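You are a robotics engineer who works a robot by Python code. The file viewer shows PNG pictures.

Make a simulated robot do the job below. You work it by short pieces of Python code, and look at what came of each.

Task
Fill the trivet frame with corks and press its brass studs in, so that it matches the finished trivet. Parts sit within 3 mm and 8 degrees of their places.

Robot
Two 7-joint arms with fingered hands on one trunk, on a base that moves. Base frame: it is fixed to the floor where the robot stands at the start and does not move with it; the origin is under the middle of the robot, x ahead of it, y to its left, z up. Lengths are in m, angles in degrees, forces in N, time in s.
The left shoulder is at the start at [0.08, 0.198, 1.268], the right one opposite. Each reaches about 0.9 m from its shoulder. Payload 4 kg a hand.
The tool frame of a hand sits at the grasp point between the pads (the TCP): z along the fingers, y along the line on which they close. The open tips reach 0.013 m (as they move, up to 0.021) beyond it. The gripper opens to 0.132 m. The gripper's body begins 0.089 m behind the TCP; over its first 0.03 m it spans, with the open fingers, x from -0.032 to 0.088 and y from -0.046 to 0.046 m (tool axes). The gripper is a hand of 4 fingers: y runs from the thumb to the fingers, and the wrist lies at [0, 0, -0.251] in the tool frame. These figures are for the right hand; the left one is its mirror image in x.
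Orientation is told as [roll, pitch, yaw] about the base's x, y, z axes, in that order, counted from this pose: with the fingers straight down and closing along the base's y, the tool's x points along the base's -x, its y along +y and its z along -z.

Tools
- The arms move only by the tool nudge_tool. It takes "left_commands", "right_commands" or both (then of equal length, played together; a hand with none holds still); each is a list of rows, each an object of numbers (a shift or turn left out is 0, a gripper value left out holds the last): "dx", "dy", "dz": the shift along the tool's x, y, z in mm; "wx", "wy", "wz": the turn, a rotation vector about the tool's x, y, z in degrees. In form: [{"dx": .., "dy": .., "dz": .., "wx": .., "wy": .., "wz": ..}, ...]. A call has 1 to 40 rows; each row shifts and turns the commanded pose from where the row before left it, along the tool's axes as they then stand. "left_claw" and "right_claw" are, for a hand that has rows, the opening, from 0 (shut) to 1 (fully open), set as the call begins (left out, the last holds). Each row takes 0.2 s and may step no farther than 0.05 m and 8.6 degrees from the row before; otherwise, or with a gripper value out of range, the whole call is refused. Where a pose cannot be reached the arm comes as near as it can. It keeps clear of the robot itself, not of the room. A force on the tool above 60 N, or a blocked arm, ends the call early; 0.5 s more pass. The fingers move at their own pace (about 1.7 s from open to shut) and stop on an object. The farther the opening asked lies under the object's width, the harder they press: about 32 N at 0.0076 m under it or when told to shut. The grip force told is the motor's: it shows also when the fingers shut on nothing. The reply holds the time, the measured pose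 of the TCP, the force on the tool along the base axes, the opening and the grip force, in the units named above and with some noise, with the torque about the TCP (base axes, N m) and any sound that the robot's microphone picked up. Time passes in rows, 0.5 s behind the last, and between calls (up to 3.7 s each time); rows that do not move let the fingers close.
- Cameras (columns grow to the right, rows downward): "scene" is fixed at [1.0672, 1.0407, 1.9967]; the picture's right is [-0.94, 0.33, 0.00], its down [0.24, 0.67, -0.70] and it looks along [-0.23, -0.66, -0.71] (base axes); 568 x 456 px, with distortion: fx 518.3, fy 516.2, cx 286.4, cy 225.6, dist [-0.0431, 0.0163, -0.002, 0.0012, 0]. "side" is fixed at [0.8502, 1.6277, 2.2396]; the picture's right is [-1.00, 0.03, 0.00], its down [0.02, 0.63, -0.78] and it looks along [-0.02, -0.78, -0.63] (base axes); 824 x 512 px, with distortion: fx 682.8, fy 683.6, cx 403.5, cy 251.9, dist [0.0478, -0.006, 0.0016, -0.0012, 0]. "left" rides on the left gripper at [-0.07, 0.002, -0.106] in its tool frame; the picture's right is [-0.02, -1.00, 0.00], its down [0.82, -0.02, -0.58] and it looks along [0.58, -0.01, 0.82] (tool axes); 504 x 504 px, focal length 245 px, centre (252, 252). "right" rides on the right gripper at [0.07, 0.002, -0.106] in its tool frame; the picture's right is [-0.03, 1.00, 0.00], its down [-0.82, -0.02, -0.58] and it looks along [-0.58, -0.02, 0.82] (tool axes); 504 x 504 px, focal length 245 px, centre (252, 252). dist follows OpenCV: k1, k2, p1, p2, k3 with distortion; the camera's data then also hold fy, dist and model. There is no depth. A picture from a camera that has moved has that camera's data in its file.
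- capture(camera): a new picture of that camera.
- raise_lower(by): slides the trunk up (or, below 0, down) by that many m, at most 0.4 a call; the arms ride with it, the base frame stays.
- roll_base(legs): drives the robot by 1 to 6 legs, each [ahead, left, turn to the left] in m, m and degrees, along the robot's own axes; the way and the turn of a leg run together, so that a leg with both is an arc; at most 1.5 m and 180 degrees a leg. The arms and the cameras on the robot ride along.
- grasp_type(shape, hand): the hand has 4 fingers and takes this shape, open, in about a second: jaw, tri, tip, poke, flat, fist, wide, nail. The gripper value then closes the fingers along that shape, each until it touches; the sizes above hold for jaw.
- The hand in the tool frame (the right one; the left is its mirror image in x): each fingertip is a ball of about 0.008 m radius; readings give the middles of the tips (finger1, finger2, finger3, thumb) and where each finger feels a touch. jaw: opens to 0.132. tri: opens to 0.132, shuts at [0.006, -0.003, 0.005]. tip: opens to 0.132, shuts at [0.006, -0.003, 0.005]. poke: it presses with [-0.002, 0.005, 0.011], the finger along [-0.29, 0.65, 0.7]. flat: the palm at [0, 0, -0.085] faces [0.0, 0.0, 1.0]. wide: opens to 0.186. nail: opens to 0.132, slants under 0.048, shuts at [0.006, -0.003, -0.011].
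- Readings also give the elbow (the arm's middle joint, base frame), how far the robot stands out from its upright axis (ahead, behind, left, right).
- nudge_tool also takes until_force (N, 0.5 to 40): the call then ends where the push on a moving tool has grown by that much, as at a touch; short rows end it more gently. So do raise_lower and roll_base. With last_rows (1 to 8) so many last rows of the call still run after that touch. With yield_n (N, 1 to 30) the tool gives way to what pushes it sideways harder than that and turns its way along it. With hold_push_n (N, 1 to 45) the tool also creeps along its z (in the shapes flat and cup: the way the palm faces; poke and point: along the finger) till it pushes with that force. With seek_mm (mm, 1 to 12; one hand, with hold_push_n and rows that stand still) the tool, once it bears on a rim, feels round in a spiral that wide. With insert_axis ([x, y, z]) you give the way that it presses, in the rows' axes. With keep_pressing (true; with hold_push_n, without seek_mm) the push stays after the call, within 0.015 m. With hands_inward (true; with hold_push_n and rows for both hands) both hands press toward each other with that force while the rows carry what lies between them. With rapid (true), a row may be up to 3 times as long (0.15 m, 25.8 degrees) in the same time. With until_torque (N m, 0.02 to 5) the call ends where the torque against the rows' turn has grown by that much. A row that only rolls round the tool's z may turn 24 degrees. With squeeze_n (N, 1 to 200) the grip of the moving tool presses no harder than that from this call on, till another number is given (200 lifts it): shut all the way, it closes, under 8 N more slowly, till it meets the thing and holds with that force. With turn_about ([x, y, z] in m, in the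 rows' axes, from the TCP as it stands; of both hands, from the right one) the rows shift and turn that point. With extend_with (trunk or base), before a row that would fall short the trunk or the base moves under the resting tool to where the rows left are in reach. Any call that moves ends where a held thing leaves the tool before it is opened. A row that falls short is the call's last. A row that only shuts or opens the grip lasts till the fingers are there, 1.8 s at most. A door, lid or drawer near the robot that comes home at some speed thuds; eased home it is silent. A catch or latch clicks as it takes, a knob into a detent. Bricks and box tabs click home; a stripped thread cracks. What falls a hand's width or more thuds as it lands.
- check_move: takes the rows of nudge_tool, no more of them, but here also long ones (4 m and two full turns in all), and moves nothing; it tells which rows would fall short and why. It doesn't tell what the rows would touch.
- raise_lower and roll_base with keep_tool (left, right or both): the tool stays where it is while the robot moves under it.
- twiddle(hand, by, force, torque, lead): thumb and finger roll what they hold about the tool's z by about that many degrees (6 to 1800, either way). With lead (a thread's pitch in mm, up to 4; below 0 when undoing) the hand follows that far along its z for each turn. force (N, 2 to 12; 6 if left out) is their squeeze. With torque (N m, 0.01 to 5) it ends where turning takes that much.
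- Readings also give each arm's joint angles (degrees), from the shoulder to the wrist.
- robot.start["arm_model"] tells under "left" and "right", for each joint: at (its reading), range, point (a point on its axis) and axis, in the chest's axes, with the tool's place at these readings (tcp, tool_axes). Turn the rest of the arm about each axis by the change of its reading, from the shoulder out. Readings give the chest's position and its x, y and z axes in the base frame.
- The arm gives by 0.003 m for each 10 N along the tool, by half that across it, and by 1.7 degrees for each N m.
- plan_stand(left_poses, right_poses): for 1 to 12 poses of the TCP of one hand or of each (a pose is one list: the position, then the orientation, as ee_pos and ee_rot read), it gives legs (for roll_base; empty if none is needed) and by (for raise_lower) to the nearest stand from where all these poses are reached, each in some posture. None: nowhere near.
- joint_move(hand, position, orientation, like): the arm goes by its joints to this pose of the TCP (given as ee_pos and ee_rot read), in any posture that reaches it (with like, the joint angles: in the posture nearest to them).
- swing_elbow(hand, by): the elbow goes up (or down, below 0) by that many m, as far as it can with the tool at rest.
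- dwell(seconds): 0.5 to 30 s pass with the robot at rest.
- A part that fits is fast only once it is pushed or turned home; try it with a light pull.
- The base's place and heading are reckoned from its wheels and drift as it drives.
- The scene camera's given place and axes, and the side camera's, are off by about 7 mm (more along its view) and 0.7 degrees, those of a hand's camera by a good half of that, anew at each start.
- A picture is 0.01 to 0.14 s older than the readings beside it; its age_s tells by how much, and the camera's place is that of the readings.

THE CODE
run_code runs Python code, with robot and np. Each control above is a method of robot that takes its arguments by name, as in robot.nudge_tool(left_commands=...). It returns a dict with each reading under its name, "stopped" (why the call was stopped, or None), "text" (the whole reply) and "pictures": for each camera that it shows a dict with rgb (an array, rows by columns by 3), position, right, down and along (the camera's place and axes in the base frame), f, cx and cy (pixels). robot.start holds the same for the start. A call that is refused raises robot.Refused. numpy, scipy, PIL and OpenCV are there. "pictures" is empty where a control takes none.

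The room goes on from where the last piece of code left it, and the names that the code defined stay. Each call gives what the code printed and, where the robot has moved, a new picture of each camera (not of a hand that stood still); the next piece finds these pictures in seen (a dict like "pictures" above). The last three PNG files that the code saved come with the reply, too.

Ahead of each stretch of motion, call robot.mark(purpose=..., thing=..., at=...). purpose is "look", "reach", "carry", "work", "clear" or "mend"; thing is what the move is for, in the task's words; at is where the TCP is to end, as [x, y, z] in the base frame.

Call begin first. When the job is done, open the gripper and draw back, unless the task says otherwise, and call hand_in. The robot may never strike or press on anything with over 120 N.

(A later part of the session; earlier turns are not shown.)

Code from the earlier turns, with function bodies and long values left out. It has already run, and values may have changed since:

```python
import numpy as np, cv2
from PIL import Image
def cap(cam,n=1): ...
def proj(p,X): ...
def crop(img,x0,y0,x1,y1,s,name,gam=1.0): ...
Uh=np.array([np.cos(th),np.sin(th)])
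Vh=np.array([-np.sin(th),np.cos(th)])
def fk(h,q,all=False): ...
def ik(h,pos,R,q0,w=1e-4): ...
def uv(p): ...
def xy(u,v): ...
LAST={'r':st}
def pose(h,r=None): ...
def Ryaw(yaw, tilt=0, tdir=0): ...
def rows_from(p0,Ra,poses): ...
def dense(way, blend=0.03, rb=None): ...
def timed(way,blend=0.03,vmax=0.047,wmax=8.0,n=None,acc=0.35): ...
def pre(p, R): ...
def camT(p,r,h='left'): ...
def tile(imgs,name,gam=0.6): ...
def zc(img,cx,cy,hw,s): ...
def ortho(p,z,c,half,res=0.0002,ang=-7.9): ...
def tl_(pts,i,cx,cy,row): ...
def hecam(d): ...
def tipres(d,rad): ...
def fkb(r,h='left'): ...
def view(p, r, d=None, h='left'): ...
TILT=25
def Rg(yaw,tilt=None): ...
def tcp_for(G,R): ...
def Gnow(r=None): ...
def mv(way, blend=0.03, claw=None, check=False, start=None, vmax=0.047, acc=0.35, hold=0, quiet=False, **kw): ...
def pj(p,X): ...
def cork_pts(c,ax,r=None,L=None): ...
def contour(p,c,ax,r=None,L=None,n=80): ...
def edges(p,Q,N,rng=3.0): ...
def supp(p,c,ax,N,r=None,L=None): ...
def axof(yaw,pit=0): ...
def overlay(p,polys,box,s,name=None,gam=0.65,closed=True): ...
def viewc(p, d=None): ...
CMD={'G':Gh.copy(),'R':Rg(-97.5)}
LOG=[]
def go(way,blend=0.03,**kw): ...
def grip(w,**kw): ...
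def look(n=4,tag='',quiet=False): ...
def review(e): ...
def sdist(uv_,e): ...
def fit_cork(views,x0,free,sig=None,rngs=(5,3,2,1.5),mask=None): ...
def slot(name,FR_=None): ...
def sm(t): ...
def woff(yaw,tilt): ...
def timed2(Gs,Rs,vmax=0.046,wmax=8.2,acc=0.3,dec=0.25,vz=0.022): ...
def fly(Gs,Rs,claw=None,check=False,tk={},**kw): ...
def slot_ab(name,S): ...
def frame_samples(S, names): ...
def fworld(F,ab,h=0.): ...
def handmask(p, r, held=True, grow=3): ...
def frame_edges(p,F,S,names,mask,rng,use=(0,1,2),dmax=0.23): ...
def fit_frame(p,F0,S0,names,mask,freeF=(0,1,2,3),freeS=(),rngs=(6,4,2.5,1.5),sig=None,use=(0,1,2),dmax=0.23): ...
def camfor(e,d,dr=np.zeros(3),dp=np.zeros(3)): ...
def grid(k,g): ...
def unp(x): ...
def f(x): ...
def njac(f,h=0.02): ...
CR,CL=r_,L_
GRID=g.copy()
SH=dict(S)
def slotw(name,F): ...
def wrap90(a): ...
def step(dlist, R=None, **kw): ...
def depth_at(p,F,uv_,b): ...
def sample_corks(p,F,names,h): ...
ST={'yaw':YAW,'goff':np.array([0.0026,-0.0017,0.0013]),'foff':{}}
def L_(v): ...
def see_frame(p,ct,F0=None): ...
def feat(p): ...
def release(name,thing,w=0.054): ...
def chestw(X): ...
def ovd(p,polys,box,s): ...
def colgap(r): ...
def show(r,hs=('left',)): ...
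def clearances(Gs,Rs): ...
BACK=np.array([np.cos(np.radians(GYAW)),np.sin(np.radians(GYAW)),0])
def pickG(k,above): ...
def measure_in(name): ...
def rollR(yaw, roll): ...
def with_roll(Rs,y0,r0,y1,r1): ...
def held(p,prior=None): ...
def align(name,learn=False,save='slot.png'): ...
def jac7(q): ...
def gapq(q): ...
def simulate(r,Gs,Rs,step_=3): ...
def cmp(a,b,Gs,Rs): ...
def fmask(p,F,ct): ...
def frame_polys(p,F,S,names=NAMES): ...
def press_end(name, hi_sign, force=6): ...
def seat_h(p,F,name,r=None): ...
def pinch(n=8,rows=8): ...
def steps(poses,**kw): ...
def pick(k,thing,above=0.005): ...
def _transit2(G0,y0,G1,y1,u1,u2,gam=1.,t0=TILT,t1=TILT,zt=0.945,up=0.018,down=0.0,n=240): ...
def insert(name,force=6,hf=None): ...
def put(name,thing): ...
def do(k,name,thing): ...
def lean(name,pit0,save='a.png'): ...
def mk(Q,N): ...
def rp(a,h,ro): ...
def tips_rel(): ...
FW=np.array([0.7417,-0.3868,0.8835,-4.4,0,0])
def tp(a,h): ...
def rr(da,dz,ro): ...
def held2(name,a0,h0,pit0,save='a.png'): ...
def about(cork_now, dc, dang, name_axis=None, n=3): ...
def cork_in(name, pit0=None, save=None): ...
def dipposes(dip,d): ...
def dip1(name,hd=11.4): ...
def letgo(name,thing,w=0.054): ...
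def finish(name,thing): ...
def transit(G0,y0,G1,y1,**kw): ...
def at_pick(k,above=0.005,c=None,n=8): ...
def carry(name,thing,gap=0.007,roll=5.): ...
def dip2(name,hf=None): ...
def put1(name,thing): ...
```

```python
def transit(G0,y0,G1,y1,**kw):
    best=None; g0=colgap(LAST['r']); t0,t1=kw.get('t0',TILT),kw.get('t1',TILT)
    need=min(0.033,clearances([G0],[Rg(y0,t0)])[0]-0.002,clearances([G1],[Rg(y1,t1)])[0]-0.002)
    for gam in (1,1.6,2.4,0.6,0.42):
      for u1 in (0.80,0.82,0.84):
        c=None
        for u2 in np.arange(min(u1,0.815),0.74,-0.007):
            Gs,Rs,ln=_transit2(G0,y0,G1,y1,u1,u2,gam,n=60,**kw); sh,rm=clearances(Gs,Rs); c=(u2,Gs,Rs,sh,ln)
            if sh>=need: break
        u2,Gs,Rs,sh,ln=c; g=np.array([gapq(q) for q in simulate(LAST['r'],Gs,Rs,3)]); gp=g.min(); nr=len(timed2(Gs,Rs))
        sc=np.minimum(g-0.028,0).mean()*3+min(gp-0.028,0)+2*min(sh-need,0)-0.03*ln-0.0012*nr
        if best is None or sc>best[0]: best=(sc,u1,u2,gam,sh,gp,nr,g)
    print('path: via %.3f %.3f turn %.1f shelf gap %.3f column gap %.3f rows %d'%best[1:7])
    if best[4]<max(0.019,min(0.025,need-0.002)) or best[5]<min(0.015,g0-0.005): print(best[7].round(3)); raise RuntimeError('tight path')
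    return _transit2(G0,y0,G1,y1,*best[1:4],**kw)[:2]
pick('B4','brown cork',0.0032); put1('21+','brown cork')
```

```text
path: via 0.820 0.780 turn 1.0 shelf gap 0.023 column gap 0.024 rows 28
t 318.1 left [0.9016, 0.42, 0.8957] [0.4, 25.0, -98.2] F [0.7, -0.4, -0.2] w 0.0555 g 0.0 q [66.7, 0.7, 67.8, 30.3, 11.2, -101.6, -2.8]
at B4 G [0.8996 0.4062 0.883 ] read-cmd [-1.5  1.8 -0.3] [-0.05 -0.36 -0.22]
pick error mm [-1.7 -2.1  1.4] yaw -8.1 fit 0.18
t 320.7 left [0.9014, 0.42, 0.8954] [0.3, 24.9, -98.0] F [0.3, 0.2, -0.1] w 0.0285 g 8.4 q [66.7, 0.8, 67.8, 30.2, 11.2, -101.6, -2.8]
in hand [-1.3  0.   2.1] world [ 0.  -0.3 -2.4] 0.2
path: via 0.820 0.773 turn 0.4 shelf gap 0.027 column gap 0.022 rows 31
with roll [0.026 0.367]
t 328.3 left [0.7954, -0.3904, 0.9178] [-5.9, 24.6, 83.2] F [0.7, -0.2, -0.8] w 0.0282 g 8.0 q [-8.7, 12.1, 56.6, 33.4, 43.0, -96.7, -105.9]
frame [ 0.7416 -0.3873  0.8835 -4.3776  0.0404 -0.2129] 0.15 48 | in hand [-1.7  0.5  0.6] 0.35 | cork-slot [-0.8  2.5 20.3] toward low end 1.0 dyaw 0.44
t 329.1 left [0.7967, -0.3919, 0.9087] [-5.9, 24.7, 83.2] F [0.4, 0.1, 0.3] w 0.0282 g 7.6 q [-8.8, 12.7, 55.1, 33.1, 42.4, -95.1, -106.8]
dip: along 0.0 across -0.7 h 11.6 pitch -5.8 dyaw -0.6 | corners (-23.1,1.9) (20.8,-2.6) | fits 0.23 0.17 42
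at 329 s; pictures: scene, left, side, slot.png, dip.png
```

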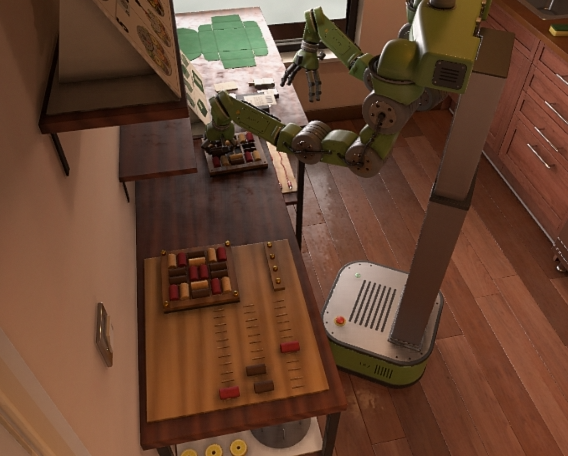

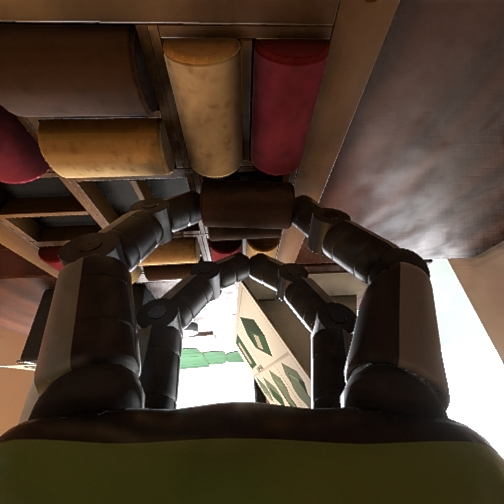

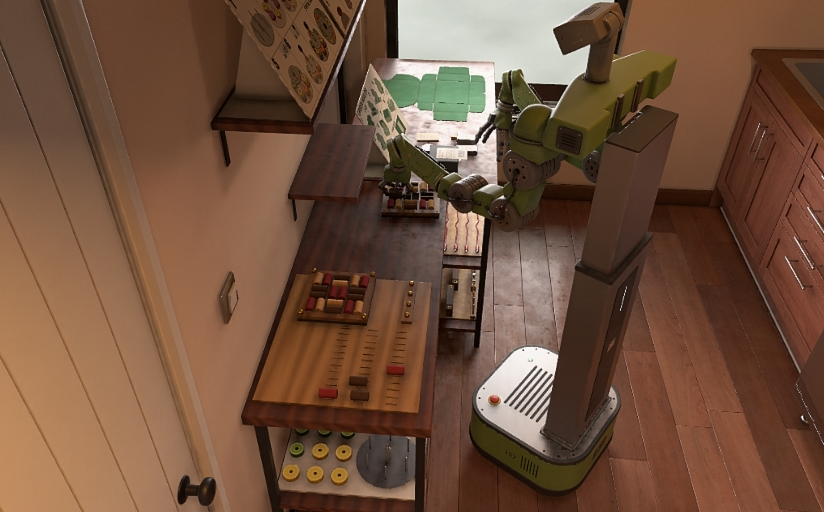

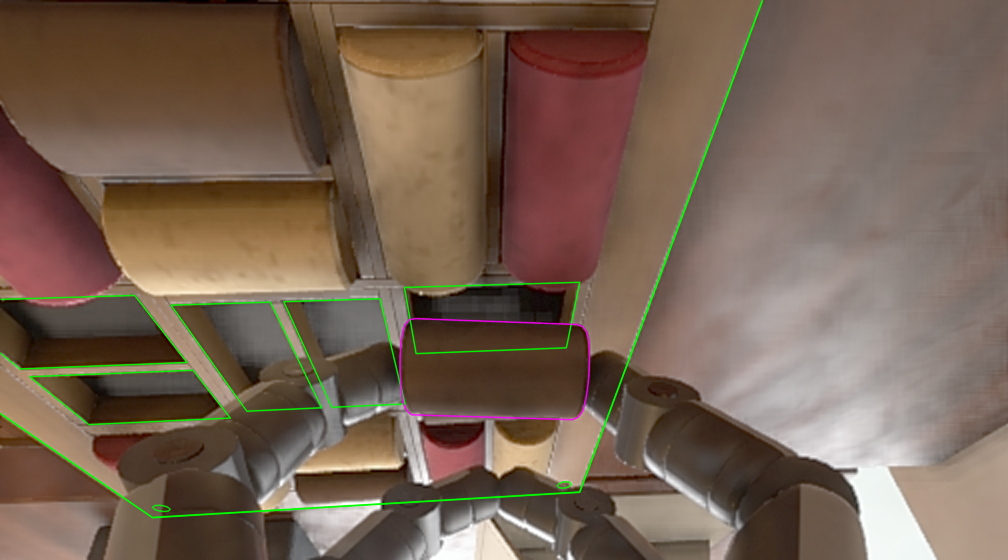

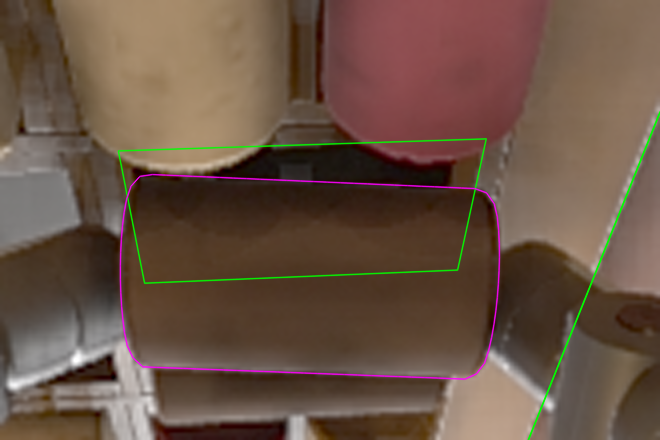

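```python
def dip2(name,hf=None):
    ct=ST['ct']; pin=-(Rg(ST['yaw'])@ct)[2]*1000; hf=hf or float(np.clip(11.1-pin,4.0,9.7)); d=ST['d'].copy(); h0=d[2]*1000
    dip=[(10.5,1.4,0.8),(min(9.6,(10.5+hf)/2+0.5),1.0,0.45),(hf,0.2,0)] if pin>2.4 else [(10.8,1.2,0.6),((10.8+hf)/2,0.8,0.28),(hf,0.2,0)]
    if ST['al']<0.3: dip=[(min(h0,11.4),1.2,0.9)]+dip
    r=steps(dipposes(dip,d),until_force=5)
    if not r['stopped']: ST['roll']=0.
    d,pt,p=measure_in(name); al=ST['low']@d*1000
    if r['stopped'] or r['left_ft_force'][2]>2.6 or abs(al)>1.4 or d[2]*1000>min(hf+2.6,10.5) or abs(pt)>4: raise RuntimeError('check the insertion')
dip2('21+'); letgo('21+','brown cork')
```

```text
t 330.3 left [0.7964, -0.3914, 0.9061] [-0.5, 24.8, 85.0] F [0.0, -0.2, 2.6] w 0.0282 g 8.2 q [-7.2, 17.6, 52.5, 28.6, 47.3, -97.2, -107.0]
in: cork-slot [-0.7  0.4  9. ] along tool y 0.7 pitch -1.1 fits 0.17 0.2 40
t 332.4 left [0.797, -0.3916, 0.9057] [-0.4, 24.7, 85.1] F [-0.7, 0.6, -0.5] w 0.0533 g 0.1 q [-7.2, 17.4, 52.5, 28.6, 47.2, -97.2, -107.0]
21+ seat height mm 0.5 pitch 0.3 fits 0.13 0.15 45
read-cmd [-1.4  3.2 -3. ]
at 332 s; pictures: scene, left, side, seat.png
```

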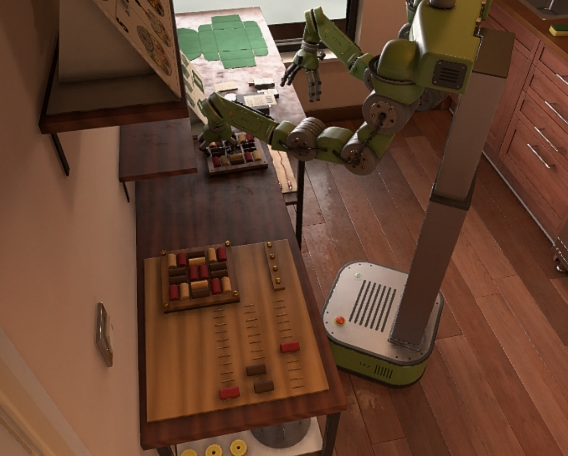

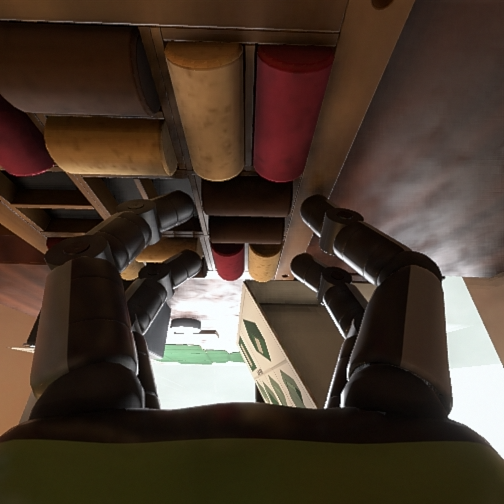

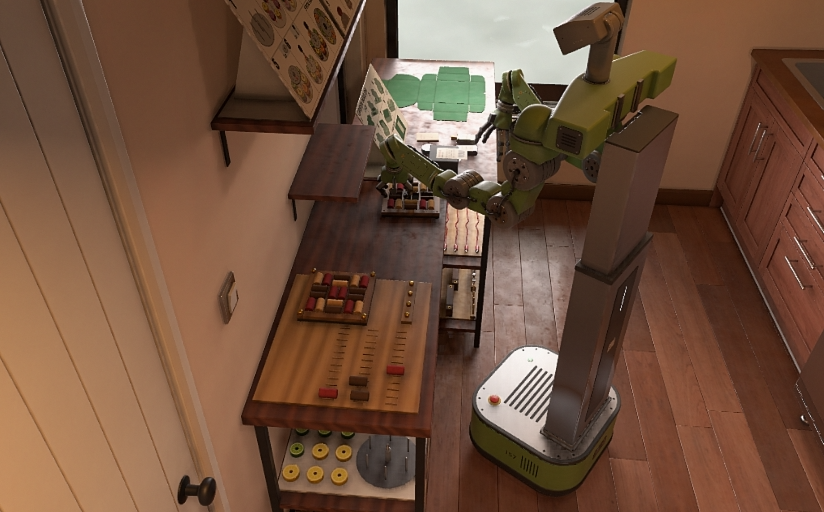

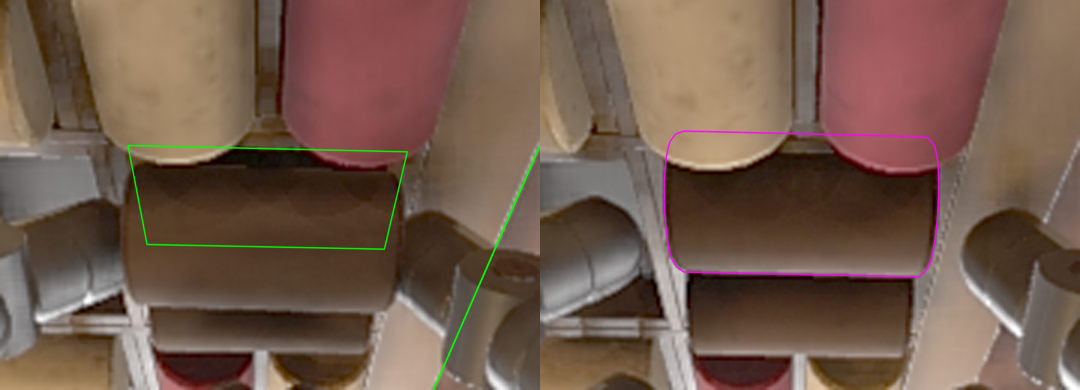

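```python
def carry(name,thing,gap=0.007,roll=5.):
    a,b,ha,hb=slot_ab(name,SH); key=-185 if hb>ha else -275; yaw=key+(FW[3]+5)-0.05
    y=Rg(yaw)[:,1]; low=np.r_[Vh,0] if key==-185 else (np.r_[Uh,0] if name[:2]=='01' else -np.r_[Uh,0]); roll*=np.sign(y@low); ST['low']=y*np.sign(y@low)
    R=rollR(yaw,roll)@Rg(yaw); off=ST['foff'][key]
    G=slotw(name,FW)+[0,0,CR+gap]-R@ST['ct']+off-0.0005*ST['low']*(roll!=0)
    robot.mark(purpose='carry',thing=thing,at=L_(tcp_for(G-[0,0,gap+0.004],R)))
    Gs,Rs=transit(CMD['G'],ST['yaw'],G,yaw,up=0.016,down=0.010); Rs=with_roll(Rs,ST['yaw'],0,yaw,roll); print('with roll',np.round(clearances(Gs,Rs),3))
    r=fly(Gs,Rs,tk=dict(acc=0.17)); ST.update(yaw=yaw,key=key,gap=gap,roll=roll)
    return align(name,True)
pick('B5','brown cork',0.0040); put1('01-','brown cork')
```

```text
path: via 0.820 0.773 turn 1.0 shelf gap 0.025 column gap 0.018 rows 29
t 339.2 left [0.9091, 0.4639, 0.8977] [0.1, 25.1, -98.2] F [0.5, 0.0, -0.6] w 0.0554 g 0.0 q [70.7, 9.0, 63.0, 23.6, 9.3, -96.0, -7.9]
at B5 G [0.9071 0.4501 0.885 ] read-cmd [0.  1.1 0.5] [ 0.09 -0.1  -0.09]
pick error mm [-3.7 -0.   1.2] yaw -8.5 fit 0.23
t 339.9 left [0.905, 0.463, 0.8969] [0.1, 25.1, -98.2] F [0.5, 0.7, -0.2] w 0.0554 g 0.0 q [70.9, 8.0, 63.8, 24.1, 9.5, -96.3, -8.1]
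at B5 G [0.903  0.4492 0.8842] read-cmd [-0.4  0.3 -1.4] [ 0.09 -0.1  -0.09]
pick error mm [ 5.9 -0.3  0.6] yaw -8.8 fit 0.22
t 342.5 left [0.9052, 0.4632, 0.897] [0.1, 25.1, -98.2] F [0.1, 0.1, 0.9] w 0.0265 g 7.9 q [70.9, 8.0, 63.8, 24.1, 9.4, -96.3, -8.1]
in hand [-0.8  6.6  2.7] world [ 6.6 -0.5 -2.8] 0.19
path: via 0.800 0.772 turn 0.4 shelf gap 0.033 column gap 0.014 rows 31
[0.108 0.108 0.097 0.082 0.067 0.054 0.041 0.029 0.021 0.018 0.016 0.015
 0.014 0.016 0.017 0.02  0.026 0.037 0.051 0.065 0.08  0.095 0.095]
Traceback (most recent call last):
  File "code110", line 10, in <module>
    pick('B5','brown cork',0.0040); put1('01-','brown cork')
                                    ~~~~^^^^^^^^^^^^^^^^^^^^
  File "code107", line 2, in put1
    carry(name,thing); d=ST['d']
    ~~~~~^^^^^^^^^^^^
  File "code110", line 7, in carry
    Gs,Rs=transit(CMD['G'],ST['yaw'],G,yaw,up=0.016,down=0.010); Rs=with_roll(Rs,ST['yaw'],0,yaw,roll); print('with roll',np.round(clearances(Gs,Rs),3))
          ~~~~~~~^^^^^^^^^^^^^^^^^^^^^^^^^^^^^^^^^^^^^^^^^^^^^^
  File "code108", line 15, in transit
    if best[4]<max(0.019,min(0.025,need-0.002)) or best[5]<min(0.015,g0-0.005): print(best[7].round(3)); raise RuntimeError('tight path')
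                                                                                                         ^^^^^^^^^^^^^^^^^^^^^^^^^^^^^^^^
RuntimeError: tight path
at 343 s; pictures: scene, left, side
```

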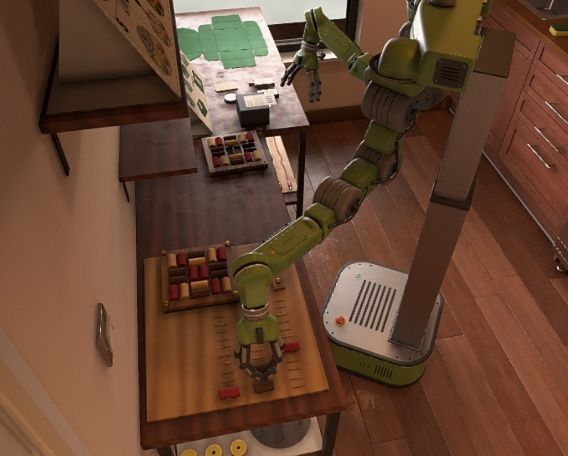

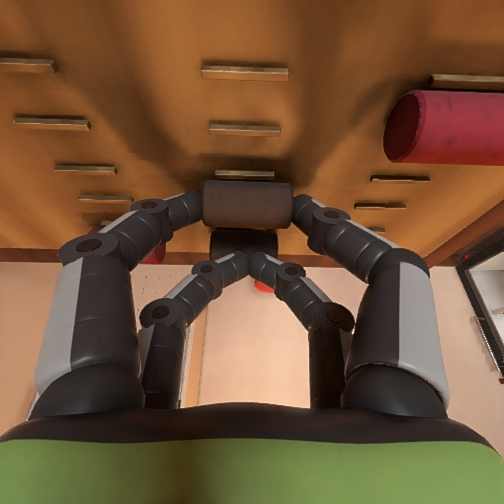

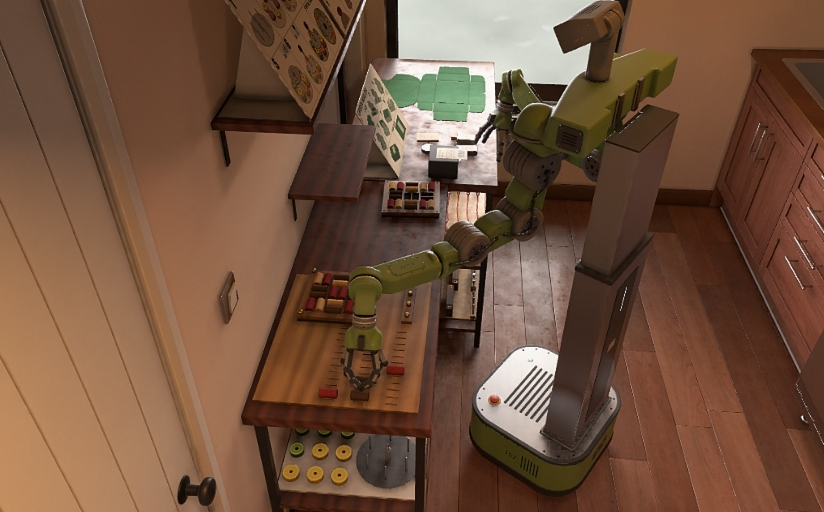

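```python
p=look(6,'held B5',quiet=True); x_,er,ct=held(p,np.array([-0.0005,0.0005,0.003])); x_,er,ct=held(p,ct); print(ct*1e3,er); ST['ct']=ct
overlay(p,[contour(p,x_[:3],axof(x_[3]))[0]],(150,130,350,270),4,'pick.png')
G1=slotw('01-',FW)+[0,0,0.022]; out=[]
for gam in (1,1.6,0.6,0.42,0.3):
  for u1 in (0.80,0.82,0.84,0.86):
    for u2 in (0.77,0.78,0.79,0.80):
      for zt in (0.945,):
        Gs,Rs,ln=_transit2(CMD['G'],ST['yaw'],G1,-274.5,u1,u2,gam,n=60,up=0.016,down=0.01,zt=zt); sh,rm=clearances(Gs,Rs)
        if sh<0.022: continue
        qs=simulate(LAST['r'],Gs,Rs,3); g=np.array([gapq(q) for q in qs]); out.append((g.min(),sh,gam,u1,u2,zt,len(timed2(Gs,Rs)),qs[g.argmin()].round(0).tolist()))
for o in sorted(out,reverse=True)[:14]: print(np.round(o[:7],3),o[7])
```

```text
[0.21123473 0.13139963 4.76772215] 0.3080928143361632
[2.90e-02 2.50e-02 3.00e-01 8.20e-01 7.90e-01 9.45e-01 3.30e+01] [24.0, -30.0, 90.0, 49.0, 58.0, -115.0, -102.0]
[2.40e-02 2.90e-02 3.00e-01 8.20e-01 7.80e-01 9.45e-01 3.30e+01] [13.0, -31.0, 90.0, 50.0, 57.0, -114.0, -100.0]
[1.80e-02 2.20e-02 4.20e-01 8.20e-01 7.70e-01 9.45e-01 3.20e+01] [7.0, -31.0, 90.0, 52.0, 53.0, -111.0, -94.0]
[1.80e-02 2.20e-02 1.00e+00 8.20e-01 7.70e-01 9.45e-01 2.80e+01] [12.0, -33.0, 90.0, 53.0, 33.0, -103.0, -61.0]
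[1.70e-02 3.30e-02 3.00e-01 8.20e-01 7.70e-01 9.45e-01 3.30e+01] [12.0, -33.0, 91.0, 52.0, 57.0, -114.0, -100.0]
[1.60e-02 2.20e-02 1.60e+00 8.20e-01 7.70e-01 9.45e-01 2.90e+01] [12.0, -34.0, 92.0, 52.0, 24.0, -104.0, -39.0]
[1.60e-02 2.70e-02 6.00e-01 8.00e-01 7.80e-01 9.45e-01 3.00e+01] [34.0, -35.0, 91.0, 55.0, 40.0, -104.0, -72.0]
[1.50e-02 3.00e-02 4.20e-01 8.00e-01 7.80e-01 9.45e-01 3.10e+01] [34.0, -35.0, 91.0, 54.0, 49.0, -109.0, -88.0]
[1.50e-02 2.60e-02 4.20e-01 8.00e-01 7.90e-01 9.45e-01 3.10e+01] [40.0, -34.0, 91.0, 53.0, 47.0, -107.0, -84.0]
[1.50e-02 3.10e-02 6.00e-01 8.00e-01 7.70e-01 9.45e-01 3.00e+01] [23.0, -36.0, 91.0, 56.0, 43.0, -106.0, -79.0]
[1.40e-02 4.10e-02 3.00e-01 8.00e-01 7.80e-01 9.45e-01 3.30e+01] [34.0, -35.0, 92.0, 53.0, 57.0, -114.0, -100.0]
[1.40e-02 2.30e-02 1.00e+00 8.00e-01 7.80e-01 9.45e-01 2.80e+01] [34.0, -36.0, 92.0, 54.0, 28.0, -103.0, -48.0]
[1.40e-02 3.40e-02 4.20e-01 8.00e-01 7.70e-01 9.45e-01 3.10e+01] [23.0, -36.0, 92.0, 55.0, 52.0, -111.0, -92.0]
[1.40e-02 3.70e-02 3.00e-01 8.00e-01 7.90e-01 9.45e-01 3.30e+01] [40.0, -34.0, 92.0, 52.0, 56.0, -113.0, -97.0]
at 343 s; pictures: pick.png
```

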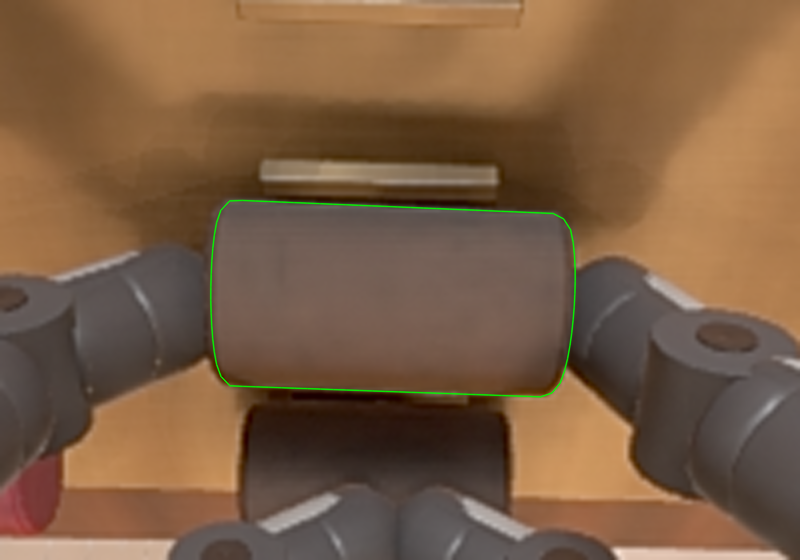

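```python
def transit(G0,y0,G1,y1,**kw):
    best=None; g0=colgap(LAST['r']); t0,t1=kw.get('t0',TILT),kw.get('t1',TILT)
    need=min(0.028,clearances([G0],[Rg(y0,t0)])[0]-0.002,clearances([G1],[Rg(y1,t1)])[0]-0.002)
    for gam in (1,1.6,2.4,0.6,0.42,0.3):
      for u1 in (0.80,0.82,0.84):
        c=None
        for u2 in np.arange(min(u1,0.815),0.74,-0.005):
            Gs,Rs,ln=_transit2(G0,y0,G1,y1,u1,u2,gam,n=60,**kw); sh,rm=clearances(Gs,Rs); c=(u2,Gs,Rs,sh,ln)
            if sh>=need: break
        u2,Gs,Rs,sh,ln=c; g=np.array([gapq(q) for q in simulate(LAST['r'],Gs,Rs,3)]); gp=g.min(); nr=len(timed2(Gs,Rs))
        sc=np.minimum(g-0.028,0).mean()*3+min(gp-0.028,0)+2*min(sh-need,0)-0.03*ln-0.0012*nr
        if best is None or sc>best[0]: best=(sc,u1,u2,gam,sh,gp,nr,g)
    print('path: via %.3f %.3f turn %.1f shelf gap %.3f column gap %.3f rows %d'%best[1:7])
    if best[4]<max(0.019,min(0.025,need-0.002)) or best[5]<min(0.015,g0-0.005): print(best[7].round(3)); raise RuntimeError('tight path')
    return _transit2(G0,y0,G1,y1,*best[1:4],**kw)[:2]
def find_cork(p,c):
    best=None; ax=axof(GRID[3])
    for s in(0,-0.004,0.004):
        x,er=fit_cork([p],[*(c+s*ax),GRID[3],CR,CL,0],[0,1,2,3],sig=[3,3,1.5,1],rngs=(6,4,2,1.5))
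        Q,N=contour(p,x[:3],axof(x[3])); e,g=edges(p,Q,N,1.0); ends=np.abs(N[:,0])>0.7
        sc=min(np.median(g[ends&(N[:,0]>0)]),np.median(g[ends&(N[:,0]<0)]))/(0.15+er)
        if best is None or sc>best[0]: best=(sc,x,er)
    return best[1],best[2]
for e in LOG[-8:]:
    if e['tag']=='at B5': x_,er=find_cork(e['p'],grid('B5',GRID)); print((x_[:3]-e['p']['G'])*1e3,er)
def at_pick(k,above=0.005,c=None,n=8,tolz=0.0018):
    c=grid(k,GRID) if c is None else c
    for it in range(2):
        p=look(4,'at '+k); x,er=find_cork(p,c); c=x[:3]
        e=x[:3]+[0,0,above]+0.001*BACK-p['G']; print('pick error mm',(e*1000).round(1),'yaw',round(x[3],1),'fit',round(er,2))
        if it==0: ST['goff']=ST['goff']+0.3*e*(er<0.45)
        if er>0.6 or np.abs(e).max()>0.007:
            overlay(p,[contour(p,x[:3],axof(x[3]))[0]],(150,130,350,270),4,'pick.png'); raise RuntimeError('check the pick')
        if abs(e@axof(x[3]))<0.0038 and abs(e@BACK)<0.0025 and abs(e[2])<tolz or it==1: break
        step([e*0.6,e*0.4])
    ct0=p['Rt'].T@(x[:3]-p['G']); ct0[1]=0; r=pinch(n); t=r.get('left_touch')
    if not t or t[0] is None or t[3] is None or r['left_gripper_force']<0.6*n: print(t); raise RuntimeError('no grip')
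    p=look(4,'held '+k,quiet=True); x,er,ct=held(p,ct0); ST['ct']=ct
    print('in hand',(ct*1000).round(1),'world',((x[:3]-p['G'])*1000).round(1),round(er,2))
put1('01-','brown cork')
```

```text
[ 5.58071274  0.0667179  -3.28625429] 0.26893640027595644
[ 6.01342345  0.67973032 -3.37249073] 0.20242150238581758
path: via 0.820 0.780 turn 0.3 shelf gap 0.029 column gap 0.024 rows 33
with roll [0.024 0.379]
t 350.4 left [0.6854, -0.4072, 0.9167] [5.2, 24.9, 87.6] F [0.4, -0.1, 0.0] w 0.0258 g 7.8 q [-16.6, 3.3, 64.9, 33.7, 49.6, -101.1, -93.5]
frame [ 0.7412 -0.3867  0.8836 -4.4704 -0.0158  0.0517] 0.15 73 | in hand [-0.5  0.6  6.1] 0.3 | cork-slot [-0.4  1.  14.8] toward low end -0.5 dyaw 0.14
t 351.5 left [0.6851, -0.4074, 0.9149] [5.2, 24.9, 87.6] F [-0.8, 0.2, 0.0] w 0.0258 g 7.5 q [-16.6, 3.7, 64.2, 33.4, 49.3, -100.6, -93.9]
dip: along 0.1 across -0.5 h 11.6 pitch -3.3 dyaw 0.3 | corners (-22.6,0.9) (21.4,-1.7) | fits 0.32 0.17 71
at 352 s; pictures: scene, left, side, slot.png, dip.png
```

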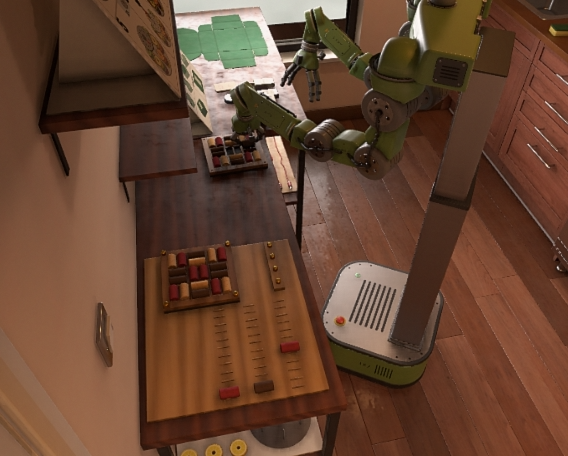

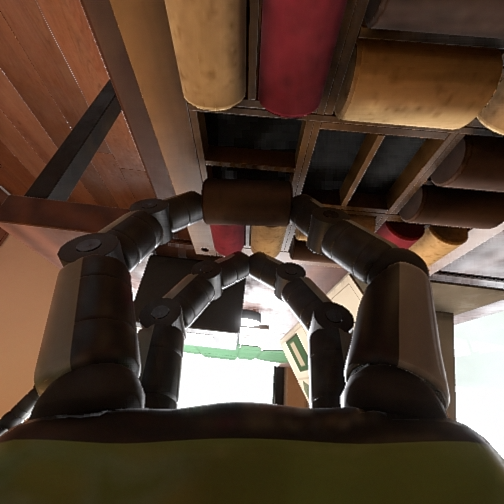

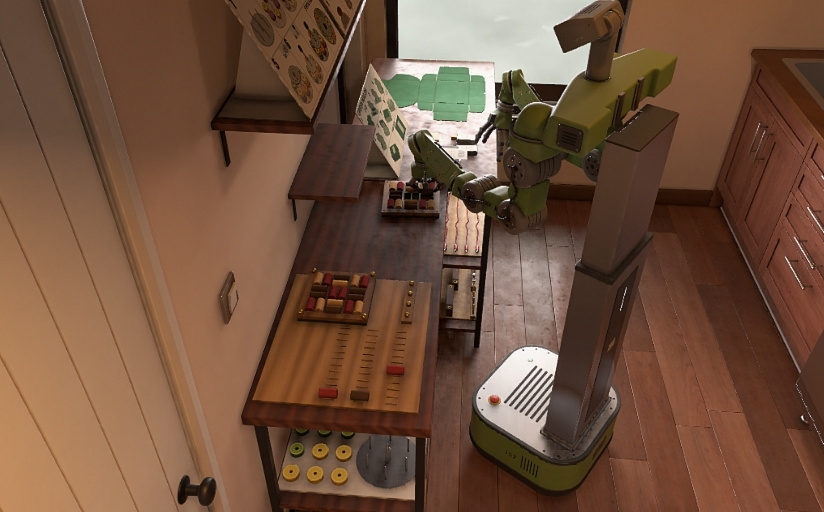

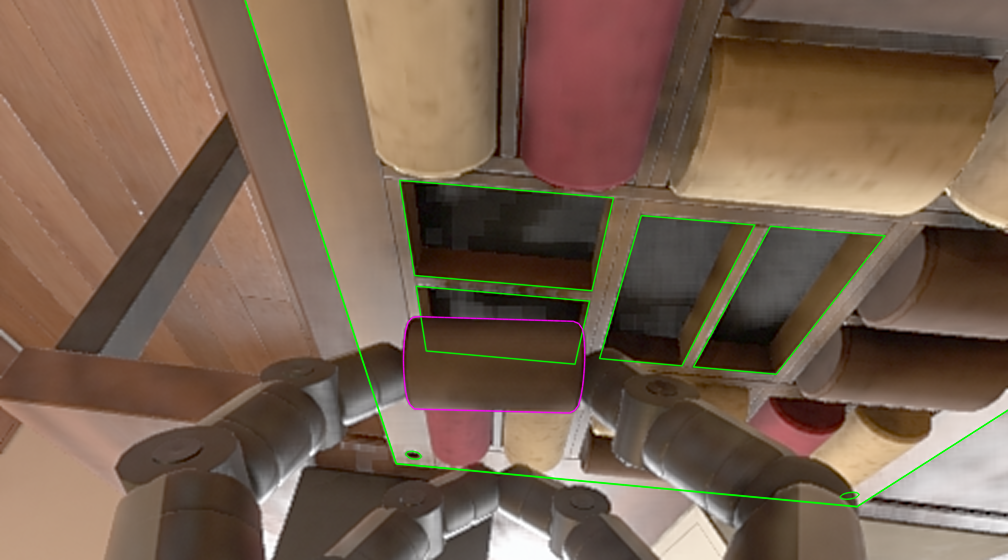

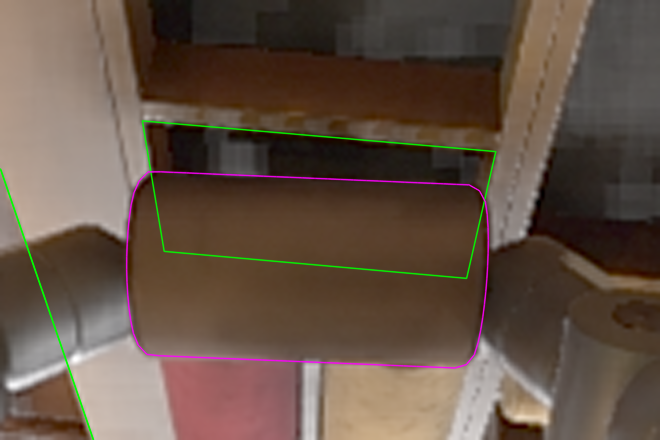

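```python
dip2('01-'); letgo('01-','brown cork')
ims=[]
for e in LOG[-12:]:
    if e['tag']=='at B5':
        p=e['p']; ims.append(overlay(p,[contour(p,grid('B5',GRID),axof(GRID[3]))[0]],(160,150,340,250),5,gam=0.5)); print((grid('B5',GRID)-p['G'])*1e3)
Image.fromarray(np.vstack(ims)).save('pick.png')
```

```text
t 352.8 left [0.6845, -0.4069, 0.9076] [-0.2, 24.8, 85.5] F [-0.3, -0.3, 0.4] w 0.0256 g 8.3 q [-18.5, 0.3, 64.7, 37.2, 43.7, -97.7, -94.6]
in: cork-slot [0.4 1.6 6.3] along tool y -0.2 pitch -0.3 fits 0.19 0.2 53
t 354.5 left [0.685, -0.4071, 0.9077] [-0.3, 24.9, 85.4] F [0.0, 0.6, 0.5] w 0.0542 g 0.1 q [-18.5, 0.3, 64.7, 37.2, 43.6, -97.6, -94.7]
01- seat height mm 0.4 pitch -0.1 fits 0.15 0.11 47
read-cmd [-1.9  2.4 -3.4]
[-1.8338558   1.27116211 -4.5855971 ]
[ 2.2661442   2.17116211 -3.7855971 ]
at 354 s; pictures: scene, left, side, seat.png, pick.png
```

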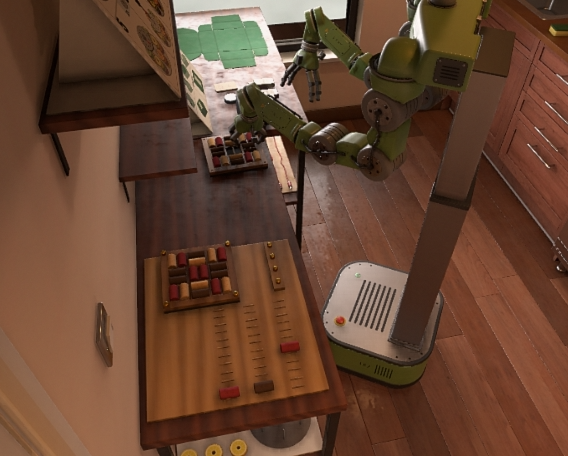

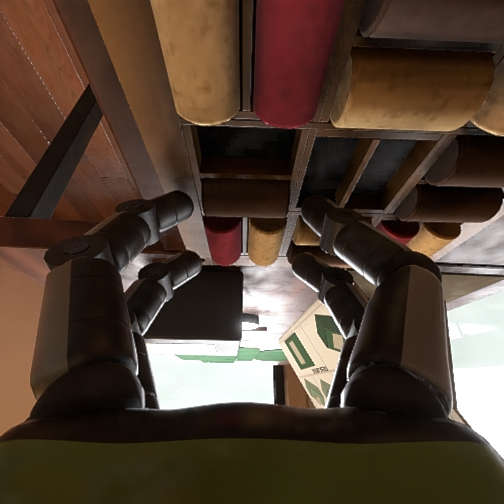

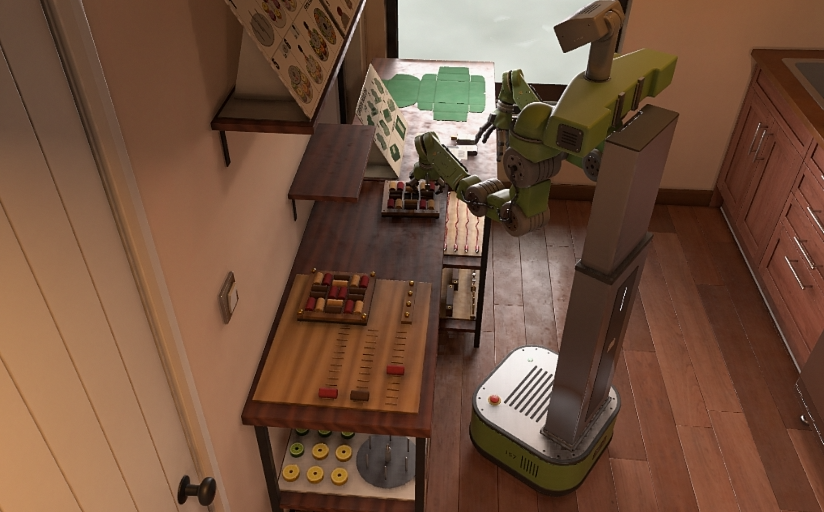

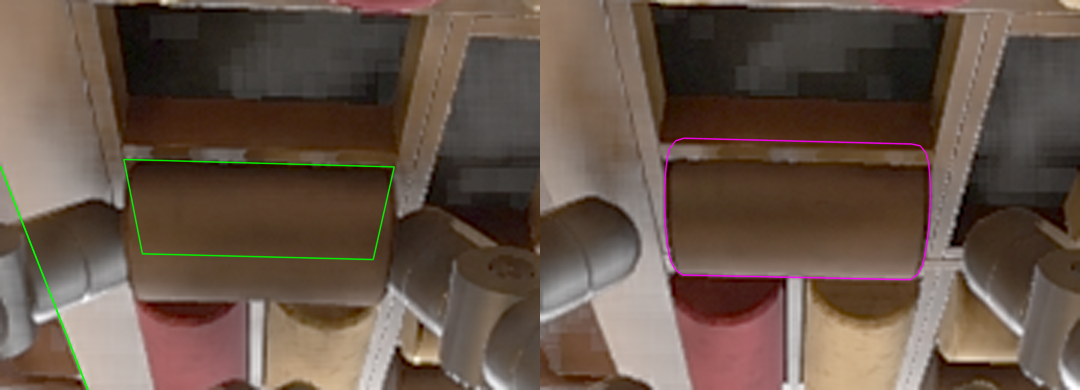

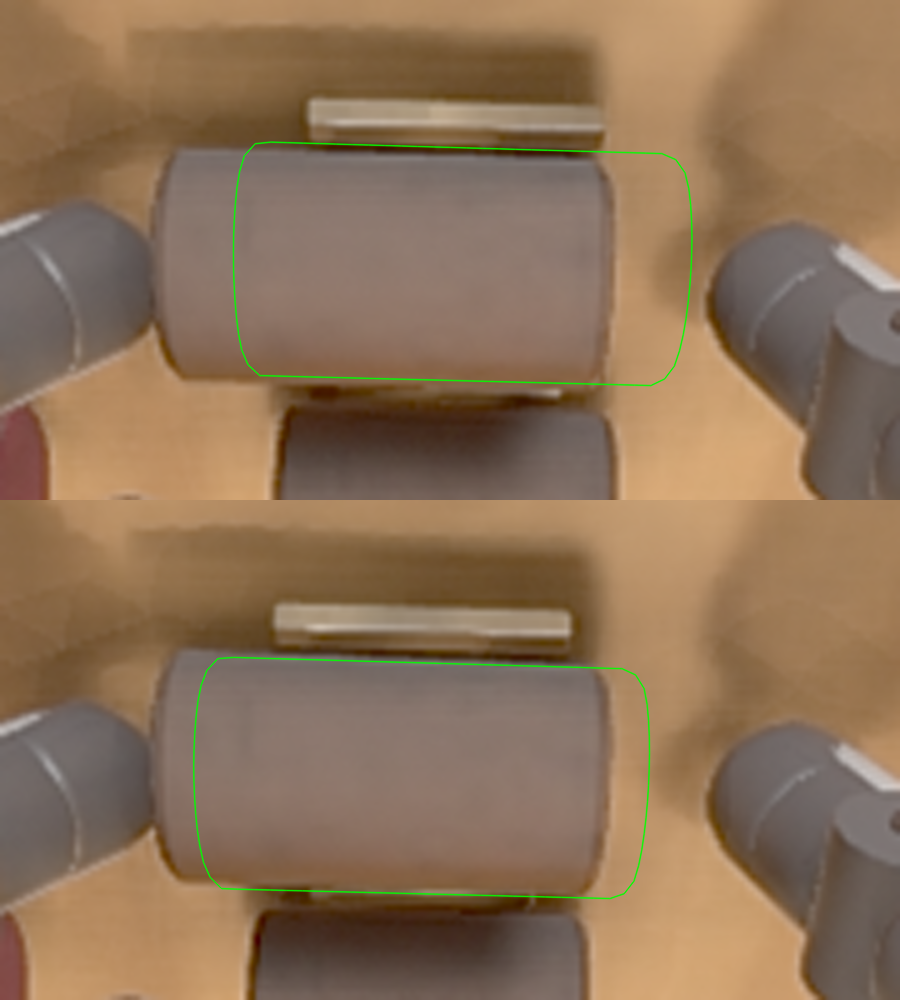

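```python
ims=[]
for e in LOG[-22:]:
    if e['tag'] in('after slip','held B5') or e['tag']=='at B4':
        p=e['p']; ims.append(overlay(p,[contour(p,grid(k,GRID),axof(GRID[3]))[0] for k in('B6','A6','C4')],(100,80,504,300),3,gam=0.5)); print(e['tag'])
Image.fromarray(np.vstack([ims[0],ims[-1]])).save('pick.png')
ps=cap('side',8); pc=cap('scene',8)
c=proj(ps,[grid('B5',GRID)])[0]; crop(ps['f32'],int(c[0]-60),int(c[1]-40),int(c[0]+70),int(c[1]+40),8,'a.png',gam=0.6)
c=proj(pc,[grid('B5',GRID)])[0]; crop(pc['f32'],int(c[0]-60),int(c[1]-45),int(c[0]+70),int(c[1]+45),8,'b.png',gam=0.6)
```

```text
after slip
at B4
held B5
held B5
at 354 s; pictures: pick.png, a.png, b.png
```

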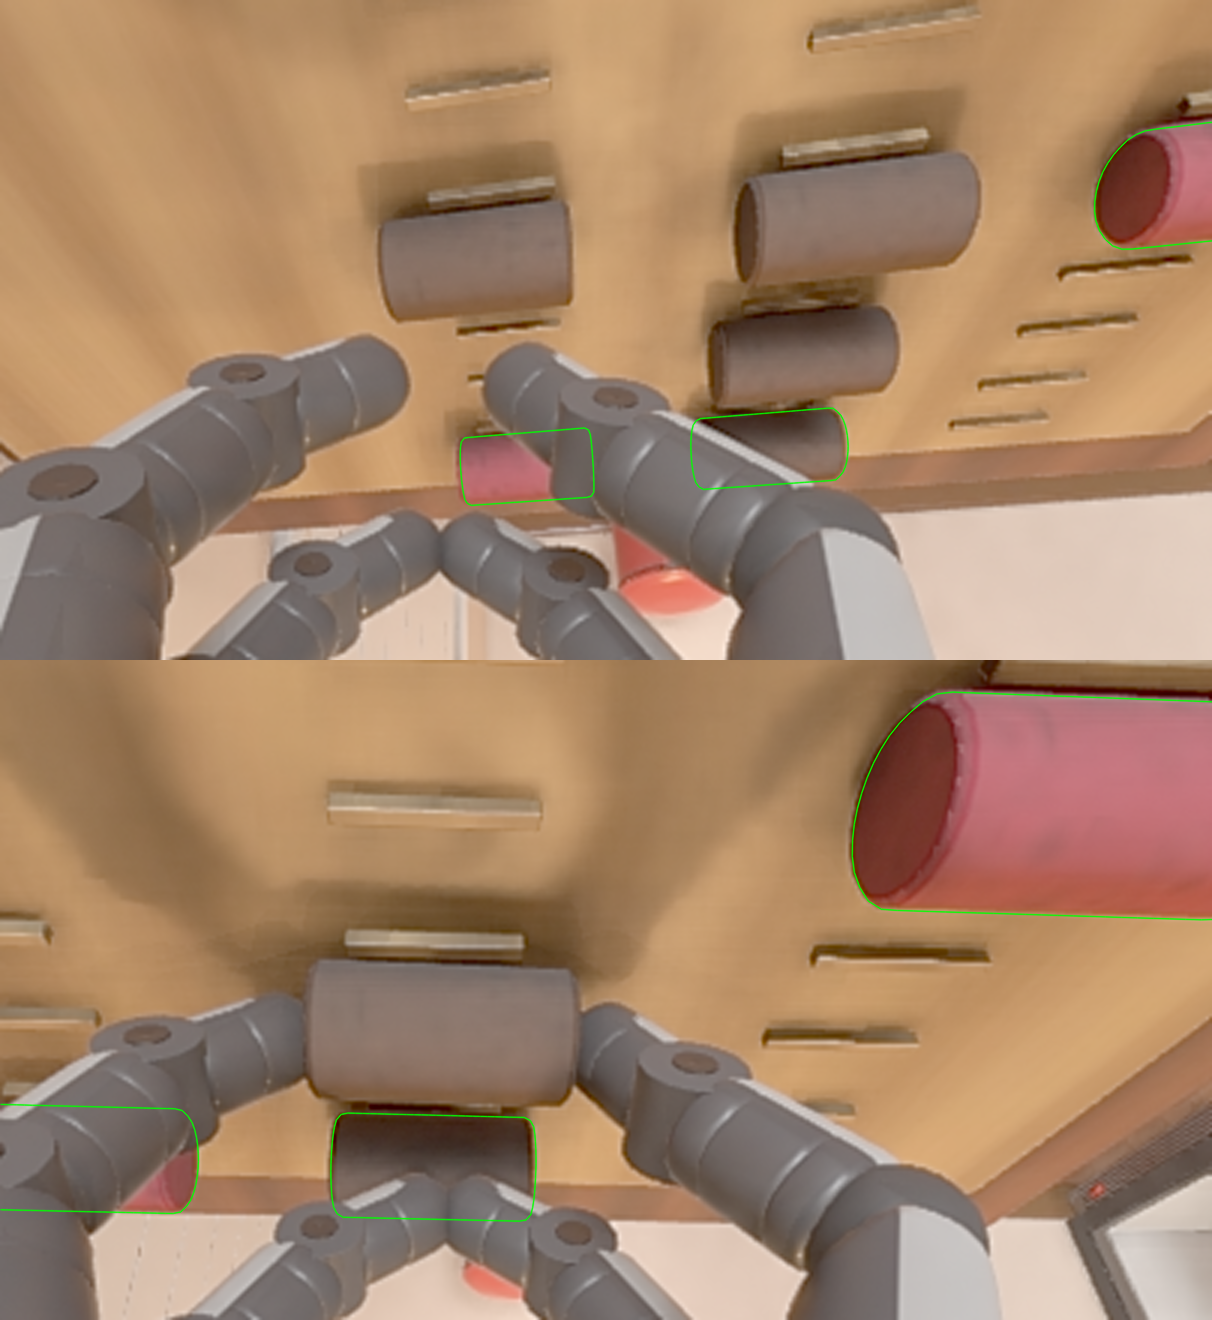

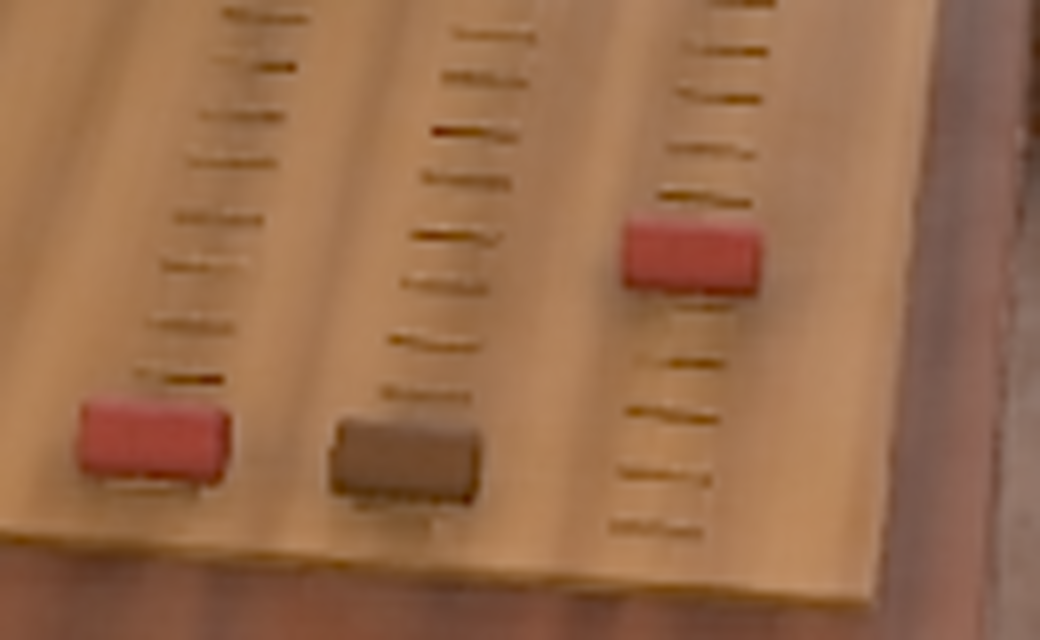

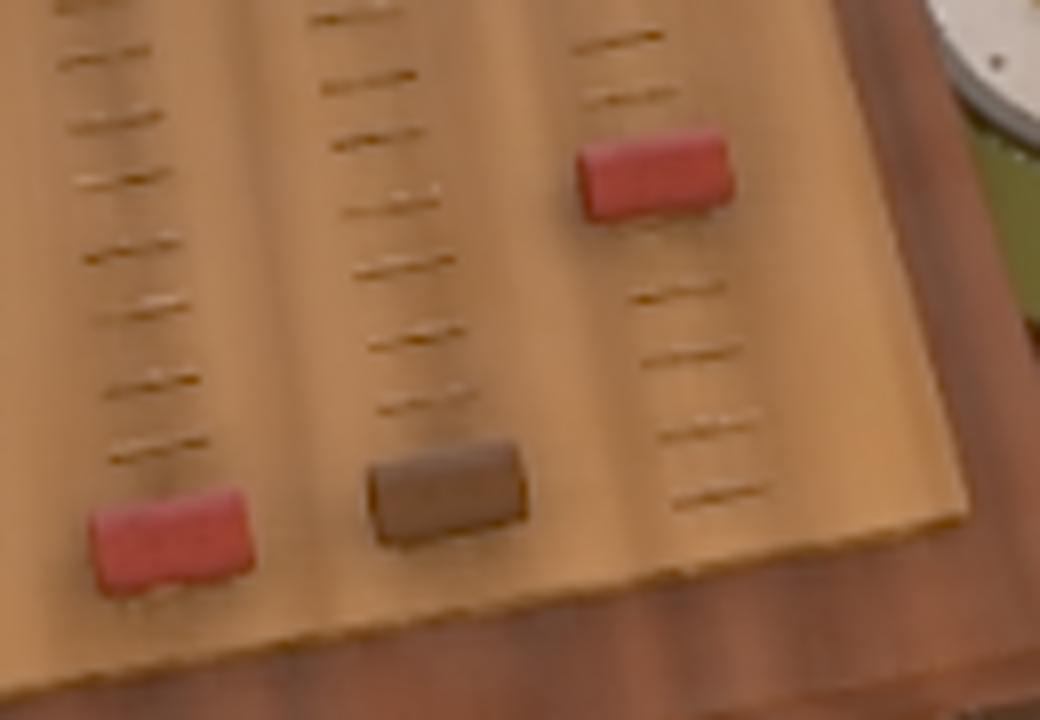

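```python
print(ST['goff']); ST['goff'][0]=0.0014
pick('B6','brown cork',0.0036); put1('01+','brown cork')
```

```text
[ 0.00086575 -0.00143405  0.00042344]
path: via 0.820 0.780 turn 0.3 shelf gap 0.029 column gap 0.027 rows 34
t 362.2 left [0.9136, 0.511, 0.898] [0.3, 25.1, -98.4] F [0.1, 0.2, 0.7] w 0.0553 g 0.0 q [74.8, 18.7, 53.5, 22.5, 9.1, -92.8, -13.1]
at B6 G [0.9116 0.4972 0.8853] read-cmd [-1.4  3.   0.9] [ 0.06 -0.28 -0.38]
pick error mm [ 0.1 -0.1 -0.6] yaw -8.1 fit 0.2
t 364.9 left [0.9135, 0.5109, 0.8975] [0.2, 25.1, -98.4] F [-0.1, 0.0, 0.5] w 0.0265 g 8.3 q [74.8, 18.8, 53.4, 22.5, 9.1, -92.8, -13.1]
in hand [-0.1  0.4  4.9] world [ 0.7  1.9 -4.5] 0.19
path: via 0.820 0.790 turn 0.3 shelf gap 0.028 column gap 0.032 rows 33
with roll [0.024 0.384]
t 372.6 left [0.6863, -0.3783, 0.9202] [5.2, 24.8, 87.9] F [-0.3, 0.0, 0.2] w 0.0265 g 8.5 q [-14.7, -3.5, 69.5, 37.6, 51.5, -104.4, -93.0]
frame [ 0.7411 -0.3853  0.8849 -4.412  -0.0408 -0.0144] 0.11 27 | in hand [-0.2  0.9  4.1] 0.3 | cork-slot [-1.6  1.4 19. ] toward low end -1.8 dyaw -0.72
t 373.6 left [0.6906, -0.3806, 0.9122] [5.2, 24.8, 87.9] F [-0.9, -0.1, 1.7] w 0.0263 g 7.7 q [-14.4, -2.3, 67.9, 37.0, 51.1, -103.2, -94.1]
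dip: along 1.9 across 0.2 h 12.9 pitch -4.6 dyaw 0.0 | corners (-21.0,2.7) (23.0,-0.8) | fits 0.18 0.07 24
at 374 s; pictures: scene, left, side, slot.png, dip.png
```

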